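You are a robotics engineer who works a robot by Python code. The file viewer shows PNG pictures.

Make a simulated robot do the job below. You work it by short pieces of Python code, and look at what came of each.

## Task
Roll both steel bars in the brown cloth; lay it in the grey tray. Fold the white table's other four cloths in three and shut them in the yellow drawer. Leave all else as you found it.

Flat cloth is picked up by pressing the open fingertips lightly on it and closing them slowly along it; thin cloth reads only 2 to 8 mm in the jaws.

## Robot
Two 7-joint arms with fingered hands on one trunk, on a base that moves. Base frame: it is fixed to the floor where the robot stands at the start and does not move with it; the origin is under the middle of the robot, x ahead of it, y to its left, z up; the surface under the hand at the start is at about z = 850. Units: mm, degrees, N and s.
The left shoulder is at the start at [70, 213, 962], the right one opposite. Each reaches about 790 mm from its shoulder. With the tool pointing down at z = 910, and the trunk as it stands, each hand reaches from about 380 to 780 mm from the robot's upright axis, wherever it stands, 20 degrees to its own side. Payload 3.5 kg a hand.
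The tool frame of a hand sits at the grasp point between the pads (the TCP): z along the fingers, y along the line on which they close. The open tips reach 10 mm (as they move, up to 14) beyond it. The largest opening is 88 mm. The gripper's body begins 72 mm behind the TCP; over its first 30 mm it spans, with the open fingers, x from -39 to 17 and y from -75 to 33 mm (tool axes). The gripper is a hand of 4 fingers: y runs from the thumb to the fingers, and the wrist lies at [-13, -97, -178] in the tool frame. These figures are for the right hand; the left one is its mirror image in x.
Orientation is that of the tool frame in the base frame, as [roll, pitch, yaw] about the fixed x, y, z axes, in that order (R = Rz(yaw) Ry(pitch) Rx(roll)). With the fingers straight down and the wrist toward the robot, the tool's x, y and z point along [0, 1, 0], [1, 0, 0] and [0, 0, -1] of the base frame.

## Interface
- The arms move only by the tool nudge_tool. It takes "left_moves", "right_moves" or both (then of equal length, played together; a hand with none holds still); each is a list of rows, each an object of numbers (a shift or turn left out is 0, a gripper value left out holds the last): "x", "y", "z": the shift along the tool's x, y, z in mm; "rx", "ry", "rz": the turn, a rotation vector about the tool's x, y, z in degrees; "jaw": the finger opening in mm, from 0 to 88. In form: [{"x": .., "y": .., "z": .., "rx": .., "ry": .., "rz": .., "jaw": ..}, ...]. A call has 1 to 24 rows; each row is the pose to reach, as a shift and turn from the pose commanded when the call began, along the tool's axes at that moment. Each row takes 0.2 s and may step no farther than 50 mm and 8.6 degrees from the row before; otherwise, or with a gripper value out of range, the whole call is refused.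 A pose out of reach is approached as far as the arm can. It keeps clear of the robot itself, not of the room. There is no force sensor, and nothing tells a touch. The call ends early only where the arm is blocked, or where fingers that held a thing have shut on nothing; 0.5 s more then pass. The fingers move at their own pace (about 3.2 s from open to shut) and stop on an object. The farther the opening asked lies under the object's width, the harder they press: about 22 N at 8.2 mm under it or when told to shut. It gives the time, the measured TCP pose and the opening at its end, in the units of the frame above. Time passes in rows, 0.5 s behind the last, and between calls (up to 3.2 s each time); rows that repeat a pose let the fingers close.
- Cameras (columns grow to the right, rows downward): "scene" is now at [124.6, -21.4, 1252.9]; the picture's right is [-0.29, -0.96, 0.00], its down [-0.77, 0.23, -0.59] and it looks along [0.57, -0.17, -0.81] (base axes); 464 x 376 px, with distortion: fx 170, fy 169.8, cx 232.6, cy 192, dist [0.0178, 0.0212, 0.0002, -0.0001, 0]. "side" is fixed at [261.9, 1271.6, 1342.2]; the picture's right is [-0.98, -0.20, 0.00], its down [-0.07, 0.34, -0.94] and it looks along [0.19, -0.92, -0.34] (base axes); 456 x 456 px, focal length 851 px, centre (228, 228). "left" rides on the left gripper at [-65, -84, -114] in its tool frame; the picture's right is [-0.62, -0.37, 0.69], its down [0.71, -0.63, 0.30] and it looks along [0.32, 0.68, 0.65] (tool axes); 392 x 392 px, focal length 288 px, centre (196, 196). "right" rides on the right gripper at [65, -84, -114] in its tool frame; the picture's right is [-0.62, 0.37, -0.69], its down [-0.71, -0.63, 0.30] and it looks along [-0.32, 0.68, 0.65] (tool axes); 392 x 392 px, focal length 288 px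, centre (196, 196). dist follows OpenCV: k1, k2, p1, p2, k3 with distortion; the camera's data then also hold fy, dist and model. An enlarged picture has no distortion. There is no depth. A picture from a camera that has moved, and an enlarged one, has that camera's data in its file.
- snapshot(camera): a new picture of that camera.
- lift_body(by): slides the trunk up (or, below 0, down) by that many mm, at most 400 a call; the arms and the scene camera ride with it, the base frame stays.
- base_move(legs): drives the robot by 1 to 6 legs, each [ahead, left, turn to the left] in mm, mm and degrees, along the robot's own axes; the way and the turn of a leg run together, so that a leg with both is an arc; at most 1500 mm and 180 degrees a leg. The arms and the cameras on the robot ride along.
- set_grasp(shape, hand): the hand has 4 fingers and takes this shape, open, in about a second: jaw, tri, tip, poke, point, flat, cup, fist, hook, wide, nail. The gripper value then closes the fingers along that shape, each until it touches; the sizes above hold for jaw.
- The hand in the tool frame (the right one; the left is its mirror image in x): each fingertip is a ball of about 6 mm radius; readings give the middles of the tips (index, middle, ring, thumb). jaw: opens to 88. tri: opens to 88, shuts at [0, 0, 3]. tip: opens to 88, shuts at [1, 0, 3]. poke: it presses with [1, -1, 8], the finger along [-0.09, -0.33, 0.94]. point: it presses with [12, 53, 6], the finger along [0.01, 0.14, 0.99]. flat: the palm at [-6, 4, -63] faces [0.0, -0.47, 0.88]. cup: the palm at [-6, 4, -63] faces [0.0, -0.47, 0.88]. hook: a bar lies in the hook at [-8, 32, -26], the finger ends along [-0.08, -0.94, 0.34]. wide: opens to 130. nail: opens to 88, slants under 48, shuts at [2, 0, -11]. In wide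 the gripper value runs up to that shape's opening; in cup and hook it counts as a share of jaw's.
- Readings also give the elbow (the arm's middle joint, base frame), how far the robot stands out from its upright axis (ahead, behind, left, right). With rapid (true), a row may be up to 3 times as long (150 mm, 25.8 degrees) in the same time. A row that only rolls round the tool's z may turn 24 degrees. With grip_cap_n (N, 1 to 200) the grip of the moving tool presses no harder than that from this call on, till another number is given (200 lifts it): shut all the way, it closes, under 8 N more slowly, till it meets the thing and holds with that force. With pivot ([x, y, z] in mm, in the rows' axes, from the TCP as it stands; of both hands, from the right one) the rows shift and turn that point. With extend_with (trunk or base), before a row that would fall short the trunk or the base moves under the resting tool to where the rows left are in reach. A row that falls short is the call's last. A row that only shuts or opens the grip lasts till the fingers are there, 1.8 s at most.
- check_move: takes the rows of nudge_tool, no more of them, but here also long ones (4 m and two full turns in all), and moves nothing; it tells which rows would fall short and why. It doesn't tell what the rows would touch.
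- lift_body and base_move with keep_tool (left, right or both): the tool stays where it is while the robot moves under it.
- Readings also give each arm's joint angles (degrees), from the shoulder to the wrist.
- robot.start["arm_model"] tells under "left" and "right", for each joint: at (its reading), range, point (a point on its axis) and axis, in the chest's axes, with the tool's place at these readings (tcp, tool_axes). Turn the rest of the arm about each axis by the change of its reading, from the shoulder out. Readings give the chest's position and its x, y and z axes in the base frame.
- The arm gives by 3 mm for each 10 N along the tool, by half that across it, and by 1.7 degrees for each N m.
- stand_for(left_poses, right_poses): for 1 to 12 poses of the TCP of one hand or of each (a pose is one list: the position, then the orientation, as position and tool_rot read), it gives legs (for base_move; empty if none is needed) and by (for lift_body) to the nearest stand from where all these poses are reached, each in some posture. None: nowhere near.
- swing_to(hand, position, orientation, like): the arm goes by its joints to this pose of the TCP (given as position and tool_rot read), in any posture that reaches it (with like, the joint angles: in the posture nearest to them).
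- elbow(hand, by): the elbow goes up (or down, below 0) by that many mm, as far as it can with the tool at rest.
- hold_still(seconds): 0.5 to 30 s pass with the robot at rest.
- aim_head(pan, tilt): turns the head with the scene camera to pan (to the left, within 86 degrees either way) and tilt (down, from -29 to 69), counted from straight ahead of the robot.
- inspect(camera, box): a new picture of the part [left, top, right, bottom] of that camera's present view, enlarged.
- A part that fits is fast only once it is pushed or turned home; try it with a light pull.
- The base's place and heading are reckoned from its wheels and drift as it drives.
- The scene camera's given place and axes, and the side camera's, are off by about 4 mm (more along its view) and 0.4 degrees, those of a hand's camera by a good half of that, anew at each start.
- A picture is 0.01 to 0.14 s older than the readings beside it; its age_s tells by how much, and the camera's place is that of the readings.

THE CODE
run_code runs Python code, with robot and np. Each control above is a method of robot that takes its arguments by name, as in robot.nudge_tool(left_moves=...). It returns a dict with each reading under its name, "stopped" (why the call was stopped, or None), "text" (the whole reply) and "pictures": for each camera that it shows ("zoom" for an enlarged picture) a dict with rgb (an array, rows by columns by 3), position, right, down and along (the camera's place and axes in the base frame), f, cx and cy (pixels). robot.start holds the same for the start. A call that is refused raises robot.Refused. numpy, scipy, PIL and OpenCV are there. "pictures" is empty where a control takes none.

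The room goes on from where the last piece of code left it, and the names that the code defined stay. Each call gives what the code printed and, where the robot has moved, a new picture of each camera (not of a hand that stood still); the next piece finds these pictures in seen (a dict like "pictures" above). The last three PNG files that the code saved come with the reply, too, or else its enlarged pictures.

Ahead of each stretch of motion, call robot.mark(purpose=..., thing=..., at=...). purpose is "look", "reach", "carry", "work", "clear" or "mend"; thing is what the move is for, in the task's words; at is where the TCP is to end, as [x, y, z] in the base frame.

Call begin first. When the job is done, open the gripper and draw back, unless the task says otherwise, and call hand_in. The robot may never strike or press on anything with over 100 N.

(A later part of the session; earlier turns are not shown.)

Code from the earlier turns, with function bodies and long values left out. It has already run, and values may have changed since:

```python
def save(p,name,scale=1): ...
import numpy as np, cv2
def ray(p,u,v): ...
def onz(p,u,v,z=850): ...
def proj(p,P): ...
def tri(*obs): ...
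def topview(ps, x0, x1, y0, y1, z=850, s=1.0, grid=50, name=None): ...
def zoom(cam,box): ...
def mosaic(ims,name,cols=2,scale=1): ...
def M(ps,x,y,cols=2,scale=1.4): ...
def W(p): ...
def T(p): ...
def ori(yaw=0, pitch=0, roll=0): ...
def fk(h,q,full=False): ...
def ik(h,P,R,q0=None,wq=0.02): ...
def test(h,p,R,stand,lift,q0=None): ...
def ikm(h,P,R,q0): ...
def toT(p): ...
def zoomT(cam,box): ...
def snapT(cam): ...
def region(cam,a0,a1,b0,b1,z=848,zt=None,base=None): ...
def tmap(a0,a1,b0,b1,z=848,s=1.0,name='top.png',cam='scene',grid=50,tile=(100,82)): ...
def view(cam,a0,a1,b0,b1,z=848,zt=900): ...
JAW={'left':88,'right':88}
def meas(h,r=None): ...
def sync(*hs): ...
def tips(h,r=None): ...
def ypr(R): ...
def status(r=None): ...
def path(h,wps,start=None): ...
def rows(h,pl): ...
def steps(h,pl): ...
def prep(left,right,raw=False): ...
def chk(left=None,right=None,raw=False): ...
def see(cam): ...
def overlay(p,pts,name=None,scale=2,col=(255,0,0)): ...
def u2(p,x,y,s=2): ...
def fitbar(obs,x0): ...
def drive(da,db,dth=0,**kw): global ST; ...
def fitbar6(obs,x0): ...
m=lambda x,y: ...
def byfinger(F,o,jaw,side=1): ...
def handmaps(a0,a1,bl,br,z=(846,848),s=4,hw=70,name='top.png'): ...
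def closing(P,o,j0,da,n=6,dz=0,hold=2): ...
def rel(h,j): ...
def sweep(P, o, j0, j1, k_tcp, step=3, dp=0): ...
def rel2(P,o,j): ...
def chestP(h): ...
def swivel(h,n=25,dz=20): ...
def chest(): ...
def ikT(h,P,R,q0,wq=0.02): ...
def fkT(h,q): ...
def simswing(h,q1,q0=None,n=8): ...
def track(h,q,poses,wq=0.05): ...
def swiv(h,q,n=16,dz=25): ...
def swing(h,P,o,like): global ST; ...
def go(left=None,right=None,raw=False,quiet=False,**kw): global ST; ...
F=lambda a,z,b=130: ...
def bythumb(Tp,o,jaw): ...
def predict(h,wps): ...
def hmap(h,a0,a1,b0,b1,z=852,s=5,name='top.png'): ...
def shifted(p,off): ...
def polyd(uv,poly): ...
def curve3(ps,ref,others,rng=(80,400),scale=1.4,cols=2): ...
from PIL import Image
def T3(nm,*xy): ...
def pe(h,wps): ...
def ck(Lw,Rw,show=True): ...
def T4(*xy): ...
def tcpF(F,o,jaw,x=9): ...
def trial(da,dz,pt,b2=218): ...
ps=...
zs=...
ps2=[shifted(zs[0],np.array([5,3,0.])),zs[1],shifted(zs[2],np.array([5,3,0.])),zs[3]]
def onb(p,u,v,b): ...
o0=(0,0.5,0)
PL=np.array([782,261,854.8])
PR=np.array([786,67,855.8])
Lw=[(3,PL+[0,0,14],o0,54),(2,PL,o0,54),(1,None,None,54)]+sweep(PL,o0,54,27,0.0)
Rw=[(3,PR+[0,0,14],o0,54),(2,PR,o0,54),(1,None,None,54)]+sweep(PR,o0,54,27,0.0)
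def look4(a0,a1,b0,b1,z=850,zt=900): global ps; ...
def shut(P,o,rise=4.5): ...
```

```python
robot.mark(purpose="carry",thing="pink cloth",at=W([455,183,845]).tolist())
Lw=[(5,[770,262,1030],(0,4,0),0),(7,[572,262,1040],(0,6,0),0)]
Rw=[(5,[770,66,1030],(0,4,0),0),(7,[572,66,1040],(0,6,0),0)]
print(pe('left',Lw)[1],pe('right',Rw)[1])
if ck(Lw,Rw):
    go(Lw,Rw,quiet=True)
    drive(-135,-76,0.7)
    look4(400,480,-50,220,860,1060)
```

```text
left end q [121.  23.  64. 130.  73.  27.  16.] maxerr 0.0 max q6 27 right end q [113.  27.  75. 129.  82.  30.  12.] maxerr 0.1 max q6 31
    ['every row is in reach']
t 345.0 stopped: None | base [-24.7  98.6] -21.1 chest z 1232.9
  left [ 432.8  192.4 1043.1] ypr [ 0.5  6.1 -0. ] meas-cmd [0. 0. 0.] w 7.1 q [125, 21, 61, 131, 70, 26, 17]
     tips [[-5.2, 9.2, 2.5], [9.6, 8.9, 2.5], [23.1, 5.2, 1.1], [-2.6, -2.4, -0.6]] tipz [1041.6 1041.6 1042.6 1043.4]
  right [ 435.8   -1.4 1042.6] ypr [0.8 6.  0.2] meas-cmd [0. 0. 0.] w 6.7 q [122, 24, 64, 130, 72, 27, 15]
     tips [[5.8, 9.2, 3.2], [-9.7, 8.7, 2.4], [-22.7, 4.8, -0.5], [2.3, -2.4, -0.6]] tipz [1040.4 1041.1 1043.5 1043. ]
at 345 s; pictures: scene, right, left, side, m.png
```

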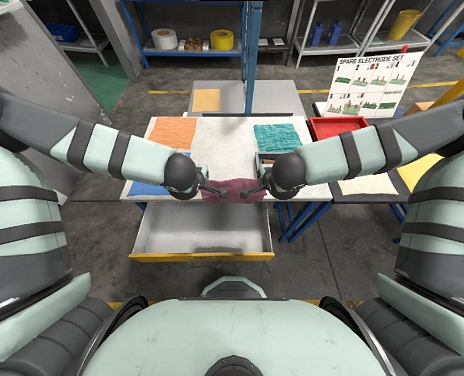

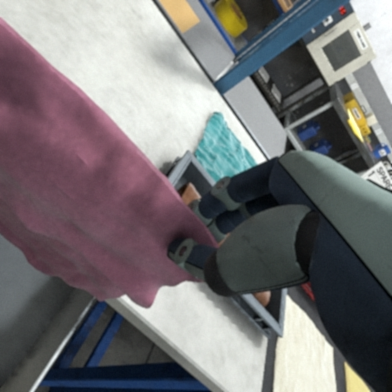

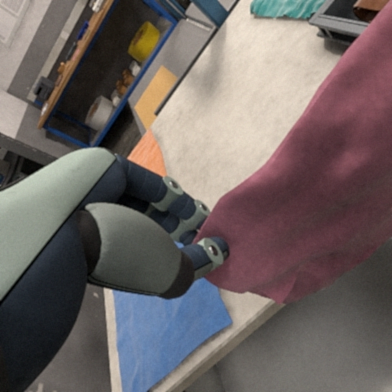

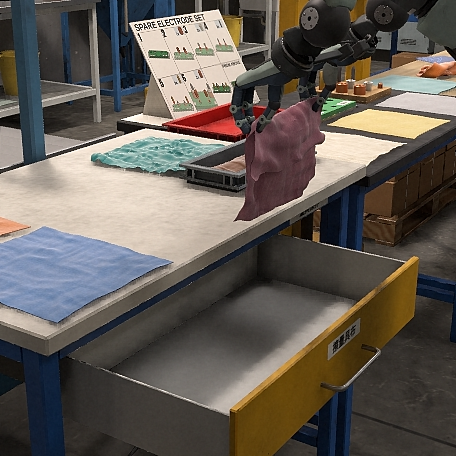

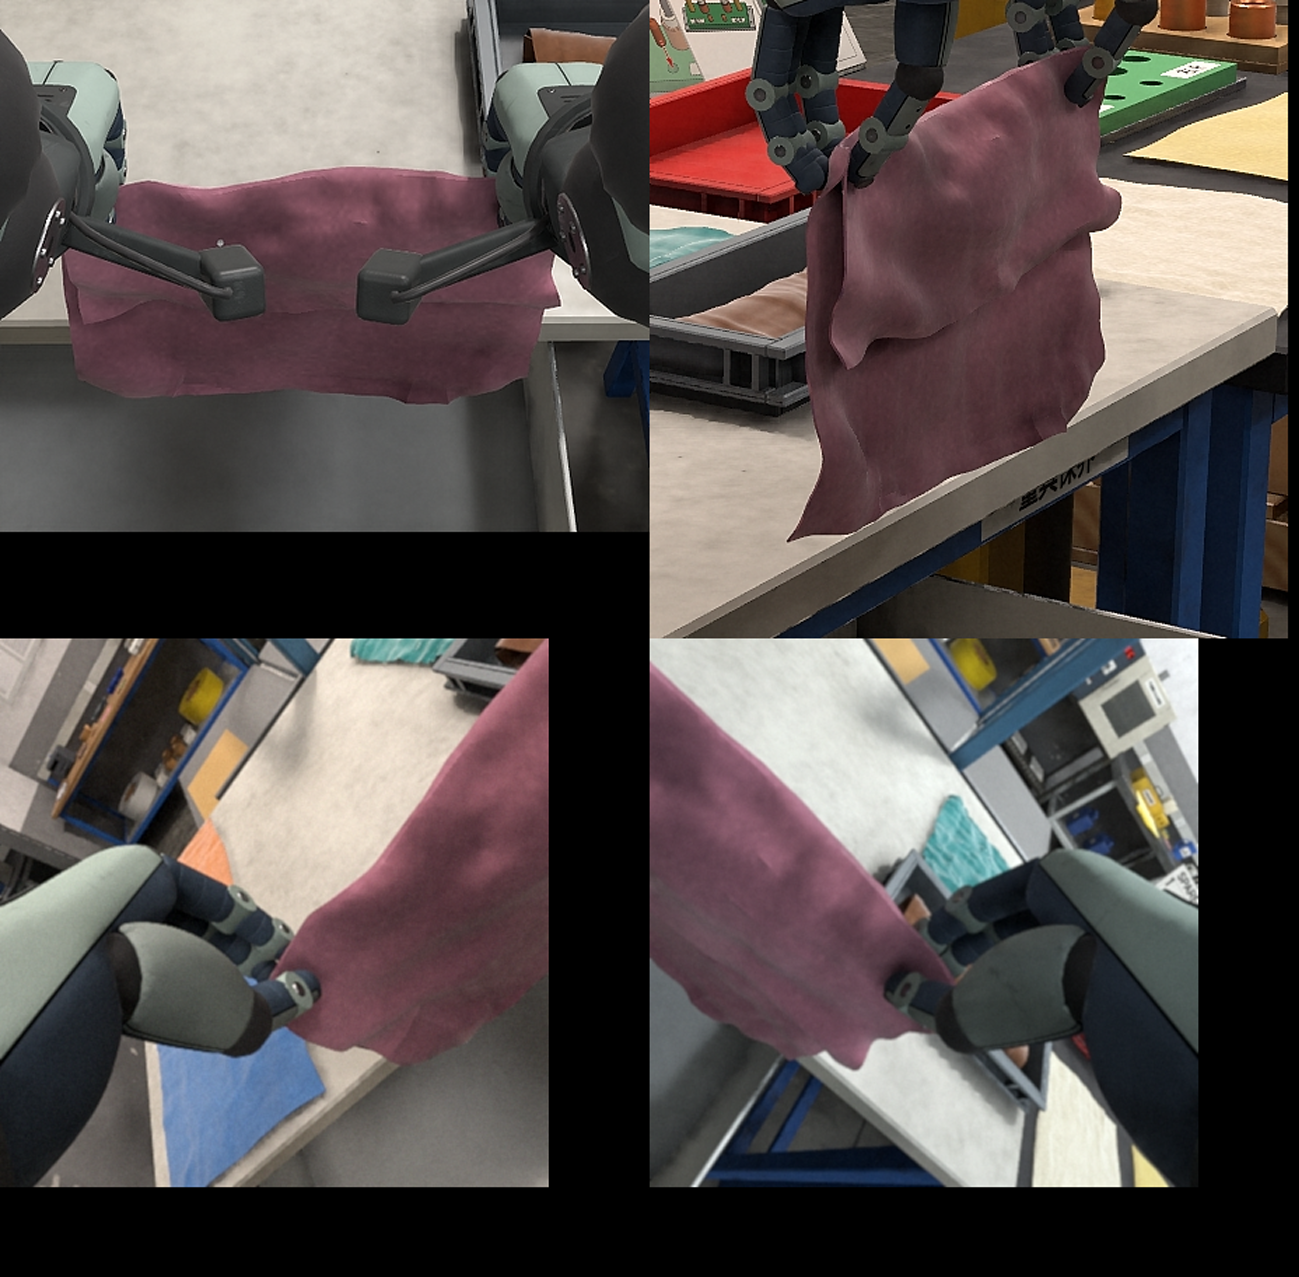

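```python
ps2=[shifted(ps[0],np.array([5,3,0.])),ps[1],ps[2],ps[3]]
print('short L',T4((85,323),(850,368)),'short R',T4((560,306),(1110,228)),'long R',T4((445,404),(1066,431)),'long RR',T4((528,378),(1103,365)),'long mid',T4((178,396),(885,517)),sep='\n')
for nm,xy,b in (('crestL',(843,138),216),('crestR',(1085,48),0),('thumbL',(858,178),190),('thumbR',(1076,92),0),('longL',(788,541),218),('longmid',(965,470),100),('shortmid',(990,287),100),('crestmid',(985,83),100)):
    print(nm,np.round(onb(*M(ps2,*xy),b),1))
print(tips('left'),tips('right'))
```

```text
short L
(array([425.1, 210.6, 962.4]), [3.3, 3.3])
short R
(array([433.6, -28.9, 966.9]), [3.5, 3.5])
long R
(array([421.9,  23. , 884.9]), [6.7, 6.7])
long RR
(array([427.7, -20.8, 904.1]), [6.0, 6.0])
long mid
(array([426.6, 171.5, 886. ]), [7.6, 7.6])
crestL [ 429.4  216.  1057.4]
crestR [ 438.1    0.  1055.2]
thumbL [ 438.3  190.  1035.2]
thumbR [ 441.8    0.  1035.3]
longL [452.4 218.  888.3]
longmid [437.1 100.  888.4]
shortmid [427.2 100.  971.6]
crestmid [ 432.1  100.  1058. ]
[[ 442.23887134  187.30507518 1041.5917846 ]
 [ 441.79851608  202.10152986 1041.55990537]
 [ 437.84128364  215.564164   1042.55880143]
 [ 430.35072134  189.79107343 1043.441569  ]] [[ 4.45184636e+02  4.51836889e+00  1.04039945e+03]
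 [ 4.44833792e+02 -1.09910428e+01  1.04108869e+03]
 [ 4.40845463e+02 -2.40602121e+01  1.04351975e+03]
 [ 4.33304341e+02  8.32784101e-01  1.04295387e+03]]
at 345 s; pictures: none, as the robot has not moved
```

```python
def both(seq,bl,br,dzl=0,dzr=0,dal=0,dar=0,yl=0,yr=0):
    return ([(n,[a+dal,bl,z+dzl],(yl,pt,0),j) for n,a,z,pt,j in seq],[(n,[a+dar,br,z+dzr],(yr,pt,0),j) for n,a,z,pt,j in seq])
seq1=[(4,446,915,12,0),(3,455,838,15,0),(2,436,812,12,0),(5,362,738,3,0)]
seq2=[(2,388,733,3,0),(2,410,720,3,0),(2,427,700,3,0)]
Lw,Rw=both(seq1+seq2,188,-7)
print(pe('left',Lw)[1],pe('right',Rw)[1])
if ck(Lw,Rw):
    robot.mark(purpose="work",thing="pink cloth",at=W([433,188,686]).tolist())
    go(*both(seq1,188,-7))
    look4(340,480,-50,220,665,750)
```

```text
left end q [79. -1. 24. 86. 23. 48. -1.] maxerr 0.1 max q6 63 right end q [78.  1. 24. 87. 22. 49. -3.] maxerr 0.1 max q6 65
    ['every row is in reach']
t 352.1 stopped: None | base [-24.7  98.5] -21.1 chest z 1232.9
  left [365.5 189.  736.4] ypr [ 0.1  2.9 -0.3] meas-cmd [ 3.5  1.  -1.6] w 7.1 q [80, 4, 33, 104, 38, 62, 6]
     tips [[-5.2, 9.2, 2.5], [9.6, 8.9, 2.5], [23.1, 5.2, 1.1], [-2.6, -2.4, -0.6]] tipz [734.4 734.3 735.4 736.9]
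  right [364.8  -6.9 736.2] ypr [ 0.3  3.  -0.1] meas-cmd [ 2.8  0.1 -1.8] w 5.5 q [80, 6, 32, 106, 37, 63, 5]
     tips [[5.8, 9.6, 3.6], [-9.0, 7.5, 2.7], [-22.3, 3.4, 0.0], [0.8, -1.6, -0.1]] tipz [733.1 733.9 736.4 736.2]
at 352 s; pictures: scene, right, left, side, m.png
```

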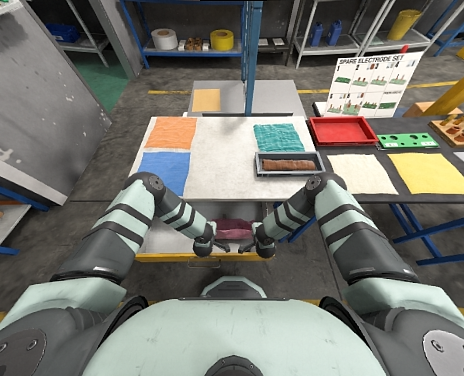

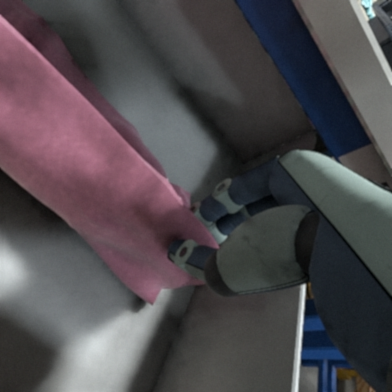

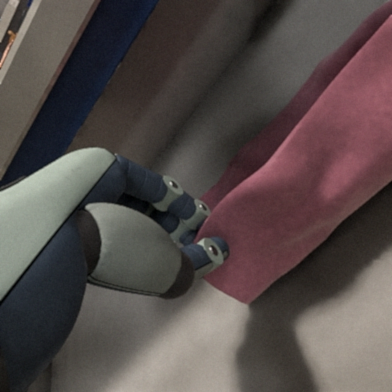

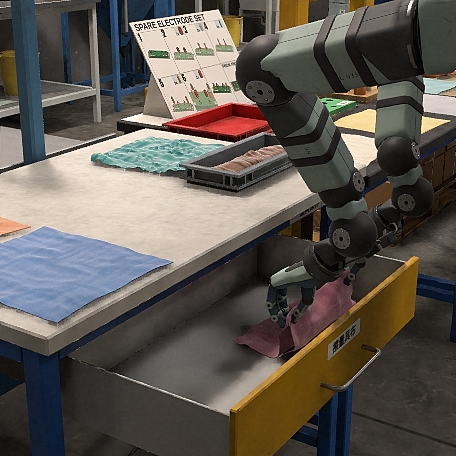

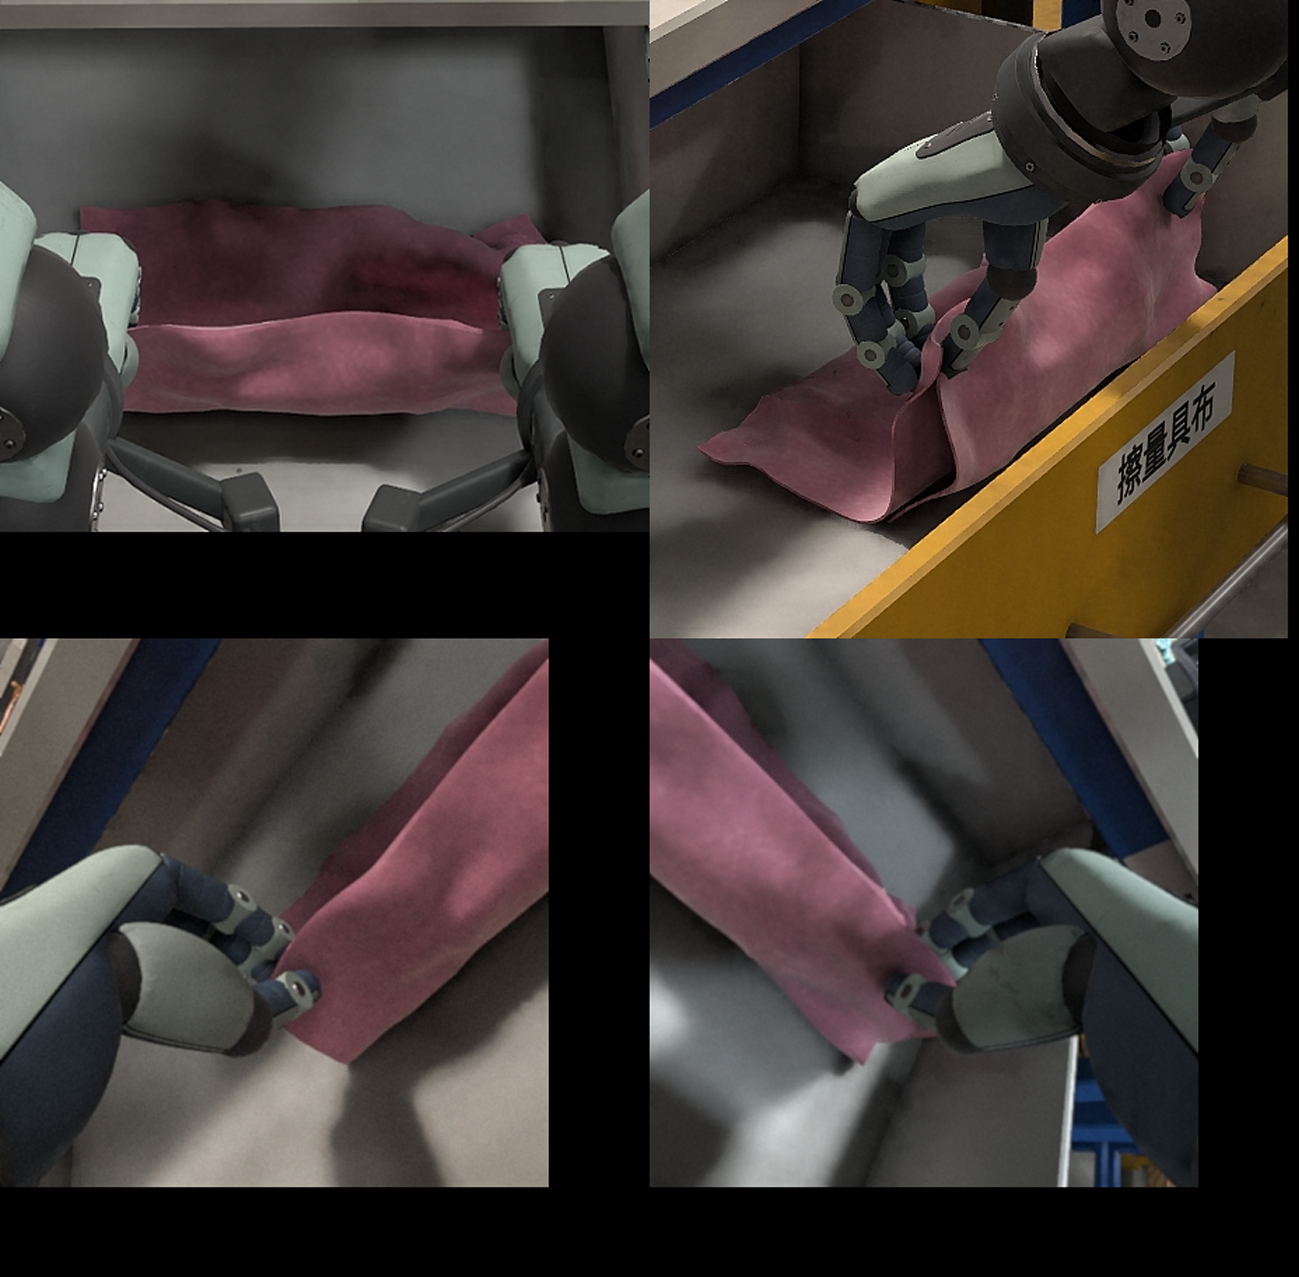

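```python
ps2=[shifted(ps[0],np.array([5,3,0.])),ps[1],ps[2],ps[3]]
for xy in ((80,208),(200,200),(300,210),(390,207),(440,225),(470,236),(528,215)):
    print(xy,np.round(onz(*M(ps2,*xy),668)))
for xy in ((699,447),(745,463),(865,521),(892,480),(897,410),(935,335),(955,490)):
    print(xy,np.round(onb(*M(ps2,*xy),214)))
zs=[view('scene',390,470,-50,90,665,690),zoomT('right',[100,100,220,220])]
im=[np.clip(z['rgb'].astype(float)*1.8,0,255).astype(np.uint8) for z in zs]
mosaic(im,'m.png',2,1.4)
```

```text
(80, 208) [464. 217. 668.]
(200, 200) [469. 155. 668.]
(300, 210) [463. 102. 668.]
(390, 207) [465.  56. 668.]
(440, 225) [455.  30. 668.]
(470, 236) [449.  15. 668.]
(528, 215) [461. -16. 668.]
(699, 447) [466. 214. 680.]
(745, 463) [444. 214. 679.]
(865, 521) [390. 214. 670.]
(892, 480) [378. 214. 691.]
(897, 410) [377. 214. 721.]
(935, 335) [361. 214. 756.]
(955, 490) [351. 214. 695.]
at 352 s; pictures: m.png
```

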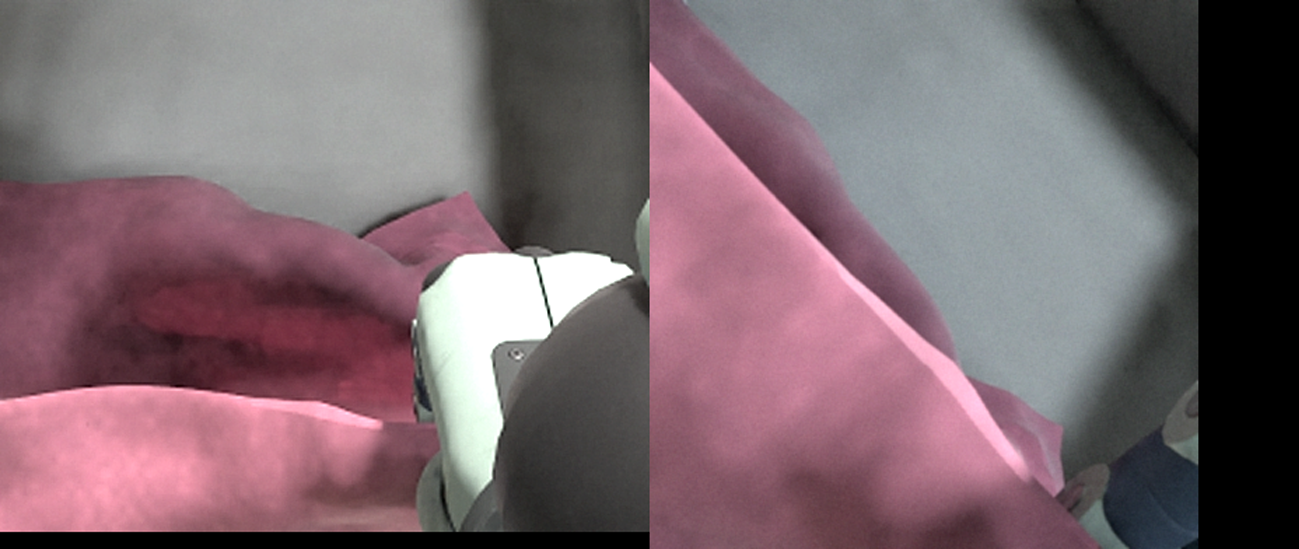

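```python
seq2=[(2,390,734,3,0),(2,416,721,2,0),(2,434,702,0,0),(2,442,689,-3,0)]
go(*both(seq2,188,-7,dar=-2))
look4(340,480,-50,220,665,720)
```

```text
t 354.2 stopped: None | base [-24.7  98.5] -21.1 chest z 1232.9
  left [445.3 189.  687.5] ypr [ 0.  -2.9 -0.1] meas-cmd [ 3.3  1.  -1.5] w 7.1 q [78, 0, 25, 80, 21, 37, -5]
     tips [[-5.2, 9.2, 2.5], [9.6, 8.9, 2.5], [23.1, 5.2, 1.1], [-2.6, -2.4, -0.6]] tipz [684.5 684.5 686.1 688.2]
  right [442.9  -6.8 687.6] ypr [ 0.2 -3.1 -0.1] meas-cmd [ 2.9  0.2 -1.4] w 5.5 q [79, 1, 24, 81, 20, 37, -6]
     tips [[5.8, 9.6, 3.6], [-9.0, 7.5, 2.7], [-22.3, 3.4, 0.0], [0.8, -1.6, -0.1]] tipz [683.5 684.5 687.5 687.8]
at 354 s; pictures: scene, right, left, side, m.png
```

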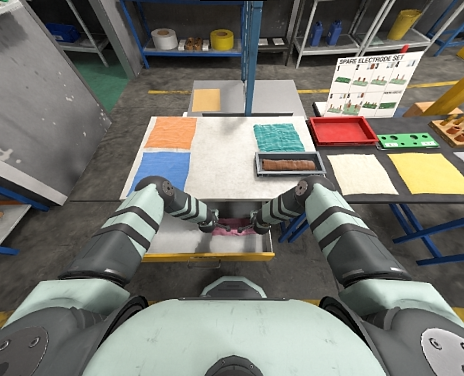

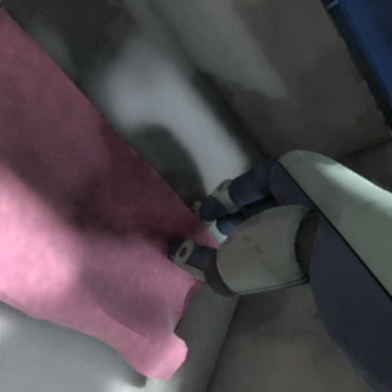

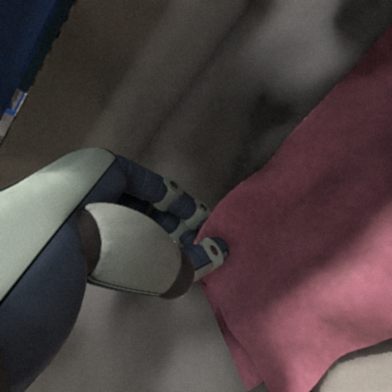

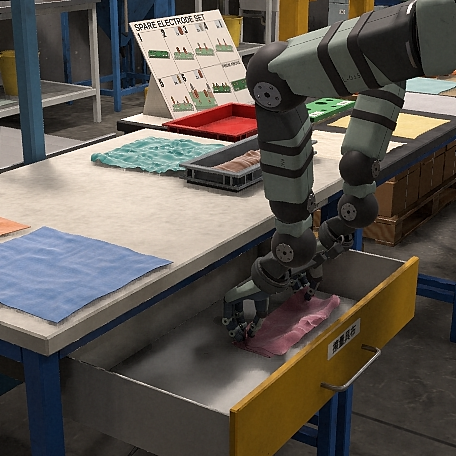

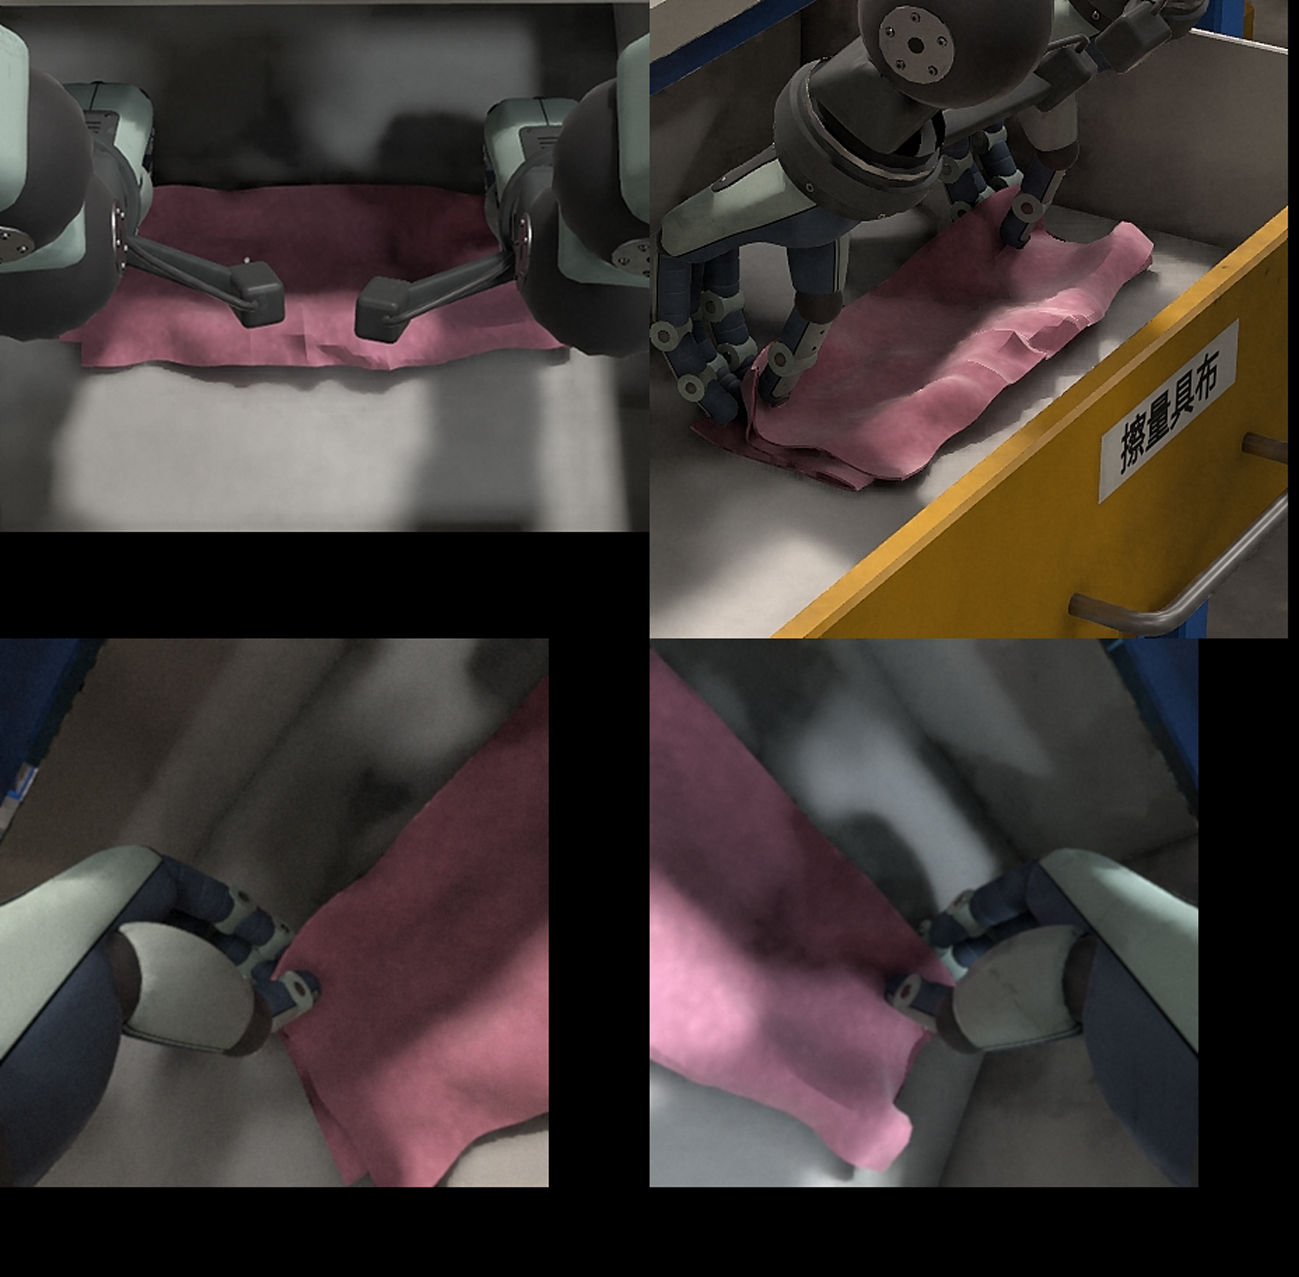

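```python
robot.mark(purpose="clear",thing="pink cloth",at=W([420,188,790]).tolist())
JAW['left']=6;JAW['right']=6
seq3=[(4,452,690,0,(26,)),(2,464,691,3,26),(2,460,714,6,26),(4,420,790,6,32)]
go(*both(seq3,188,-7,dar=-2))
look4(340,500,-50,220,665,700)
```

```text
t 357.6 stopped: None | base [-24.7  98.6] -21.1 chest z 1233.9
  left [422.8 189.2 788.2] ypr [-0.2  5.9  0. ] meas-cmd [ 2.8  1.2 -1.8] w 30.0 q [90, 6, 34, 106, 39, 56, 5]
     tips [[-5.5, 21.8, 4.6], [10.0, 22.0, 3.8], [22.9, 22.0, 1.4], [0.4, -22.8, 3.0]] tipz [785.9 786.7 789.1 782.9]
  right [420.4  -7.3 788. ] ypr [-0.1  5.9  0. ] meas-cmd [ 2.4 -0.3 -2. ] w 29.6 q [90, 8, 34, 108, 38, 58, 4]
     tips [[4.9, 22.5, 4.9], [-9.2, 21.9, 2.3], [-22.7, 22.2, 0.1], [-0.8, -23.4, 2.9]] tipz [785.4 788.  790.2 782.7]
at 358 s; pictures: scene, right, left, side, m.png
```

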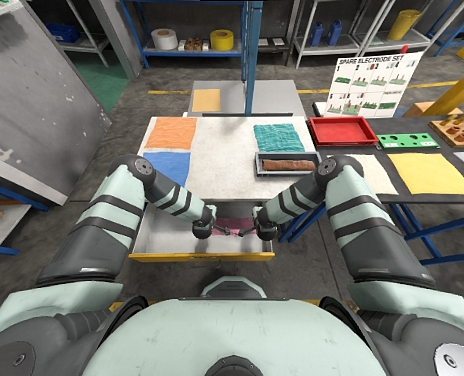

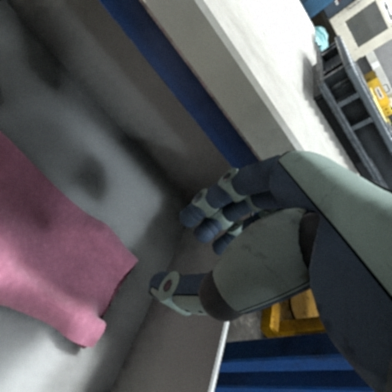

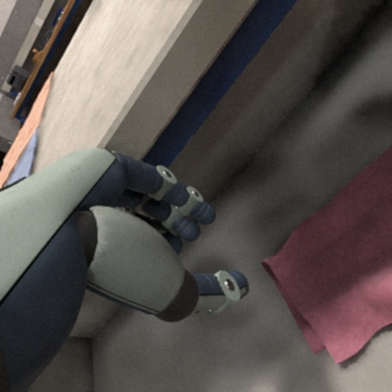

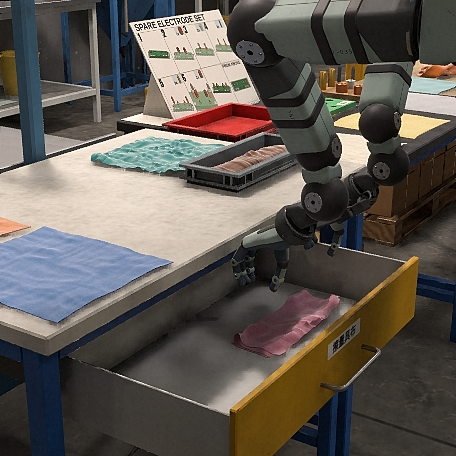

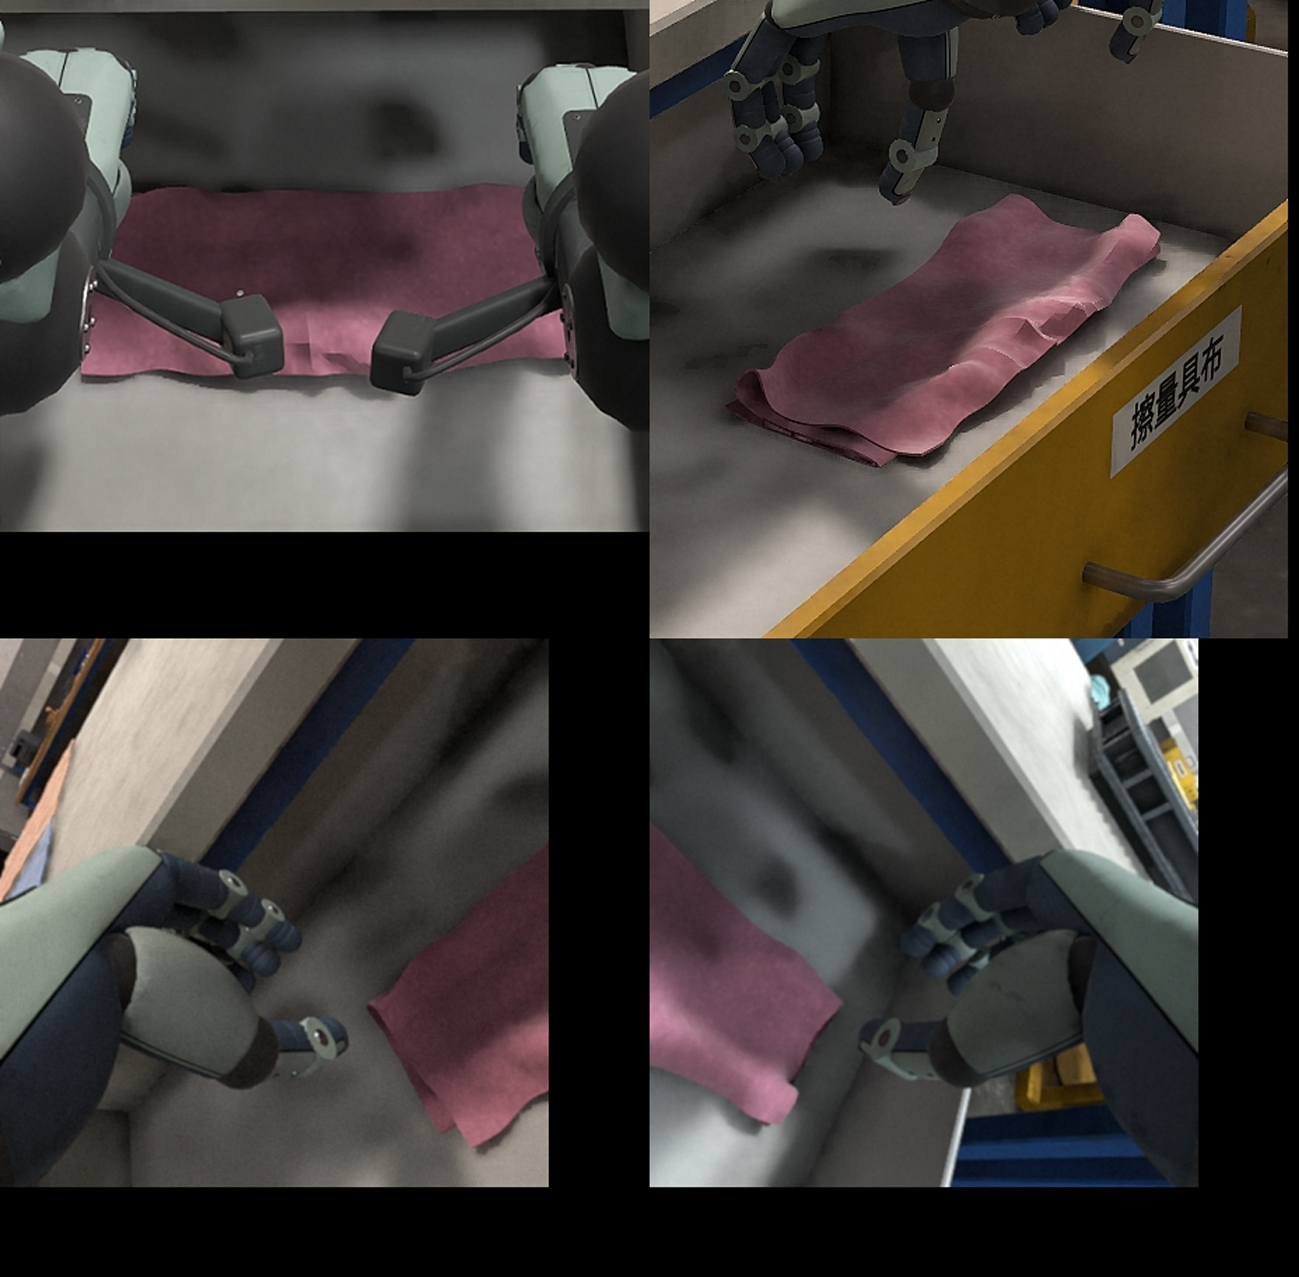

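```python
robot.mark(purpose="reach",thing="blue cloth",at=W([589,548,855]).tolist())
Lw=[(4,[425,205,900],(0,4,0),42),(5,[580,237,925],o0,54)]
Rw=[(4,[425,10,900],(0,4,0),42),(5,[580,44,925],o0,54)]
print(pe('left',Lw)[1],pe('right',Rw)[1])
if ck(Lw,Rw):
    go(Lw,Rw,quiet=True)
    tmap(250,620,-100,560,z=672,s=1.8,name='d.png')
    drive(0,311,-0.4)
    tmap(470,820,280,630,z=850,s=2.4,name='top.png')
    def hm2(a0,a1,bl,br,name='h.png',s=3,hw=90,z=(851,852)):
        hmap('left',a0,a1,bl-hw,bl+hw,z=z[0],s=s,name=name);A=np.array(Image.open(name))
        hmap('right',a0,a1,br-hw,br+hw,z=z[1],s=s,name=name);B=np.array(Image.open(name))
        Image.fromarray(np.concatenate([A,B],1)).save(name)
    hm2(490,800,530,370)
```

```text
left end q [109.  17.  40.  88.  33.  16. -20.] maxerr 0.0 max q6 55 right end q [105.   5.  46.  81.  42.  16. -12.] maxerr 0.1 max q6 55
    ['every row is in reach']
t 363.3 stopped: None | base [-23.7 403.9] -21.8 chest z 1233.0
  left [584.4 546.2 921.6] ypr [-0.1  0.6 -0.2] meas-cmd [0. 0. 0.] w 53.5 q [108, 18, 40, 88, 33, 17, -20]
     tips [[-4.8, 33.2, 4.7], [9.7, 32.5, 5.0], [23.8, 32.9, 0.6], [1.1, -33.6, 3.3]] tipz [917.3 916.9 921.3 917.9]
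  right [583.3 352.7 922. ] ypr [-0.2  0.5 -0.2] meas-cmd [0. 0. 0.] w 53.1 q [104, 6, 49, 80, 44, 17, -14]
     tips [[4.7, 31.7, 4.0], [-9.0, 32.8, 4.6], [-23.9, 32.6, 0.5], [-0.6, -32.6, 2.9]] tipz [918.3 917.7 921.9 918.8]
at 363 s; pictures: scene, right, left, side, d.png, top.png, h.png
```

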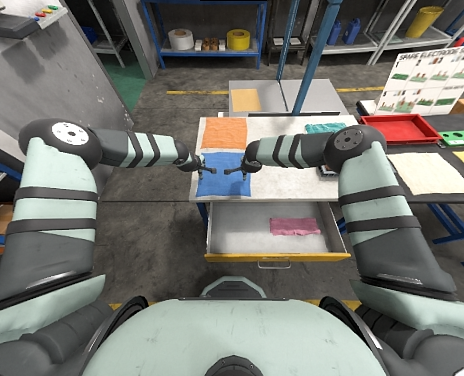

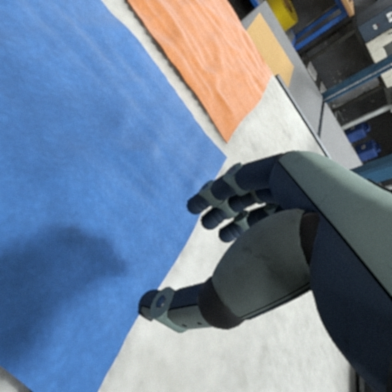

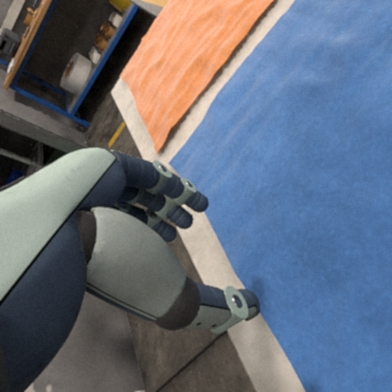

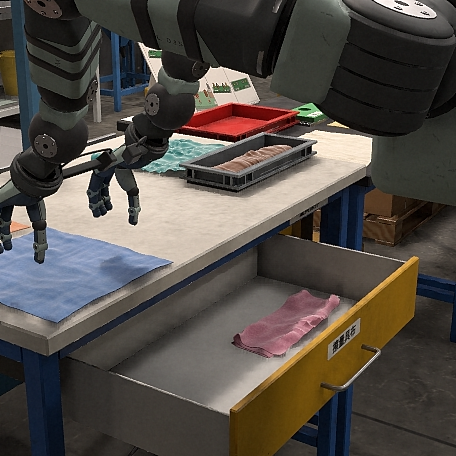

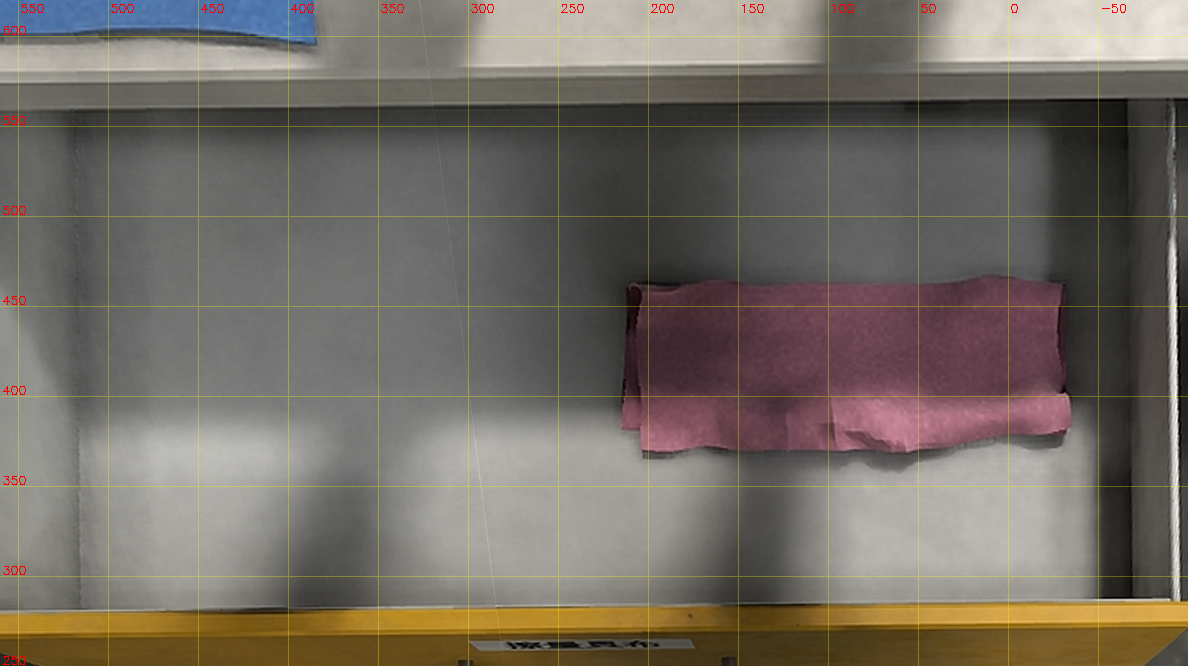

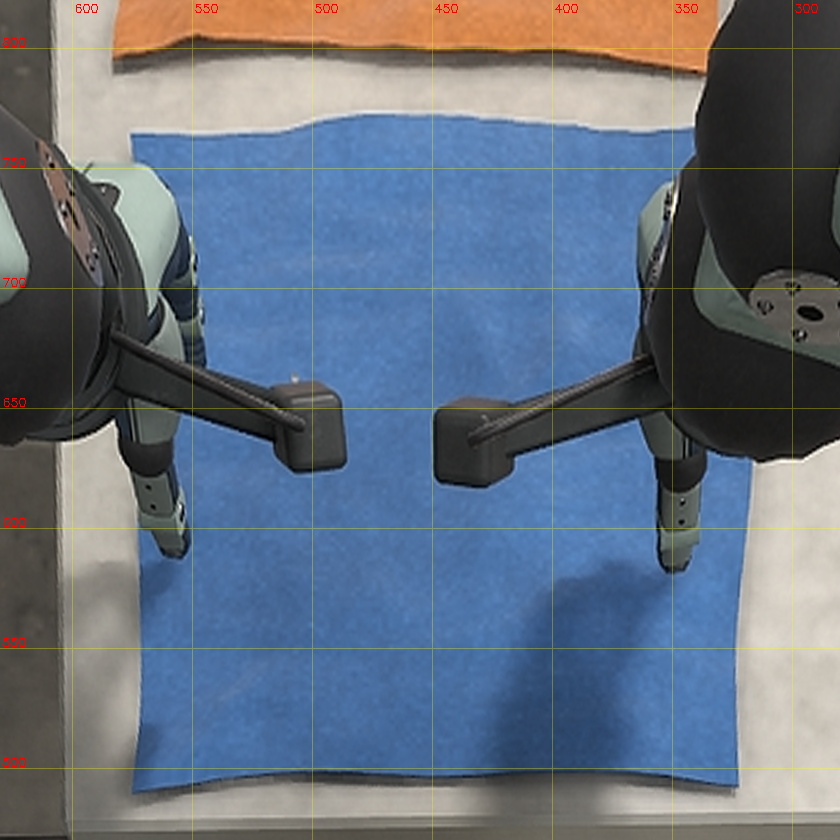

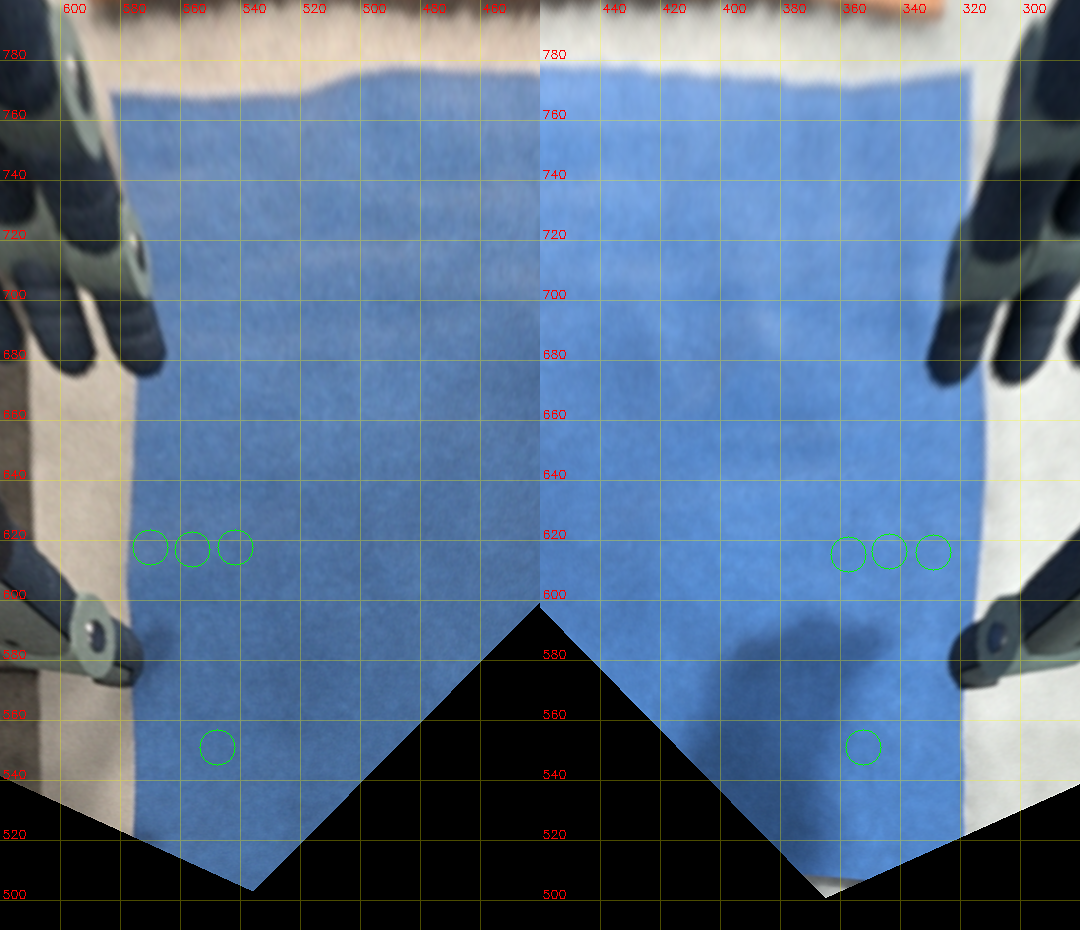

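```python
PL=np.array([585,547,854.8]);PR=np.array([589,345,855.8])
Lw=[(3,PL+[0,0,14],o0,54),(2,PL,o0,54),(1,None,None,54)]+sweep(PL,o0,54,27,0.0)
Rw=[(3,PR+[0,0,14],o0,54),(2,PR,o0,54),(1,None,None,54)]+sweep(PR,o0,54,27,0.0)
go(Lw,Rw,grip_cap_n=200)
look4(500,680,320,580)
```

```text
t 369.7 stopped: None | base [-23.7 403.9] -21.8 chest z 1233.3
  left [586.  545.4 858.4] ypr [-0.2  0.9 -0.2] meas-cmd [ 1.  -1.6  3.6] w 22.9 q [99, 15, 37, 80, 27, 19, -22]
     tips [[-5.1, 19.3, 4.8], [9.0, 20.3, 3.1], [23.1, 19.2, -0.4], [0.1, -16.2, 1.8]] tipz [853.9 855.6 859.  856.3]
  right [590.2 343.8 859.9] ypr [-0.2  0.8 -0.1] meas-cmd [ 1.2 -1.2  4.1] w 25.0 q [95, 4, 44, 72, 36, 18, -17]
     tips [[5.6, 19.0, 2.7], [-7.8, 18.4, 2.5], [-22.8, 18.7, 0.0], [-0.1, -17.0, 2.4]] tipz [857.5 857.7 860.2 857.3]
at 370 s; pictures: scene, right, left, side, m.png
```

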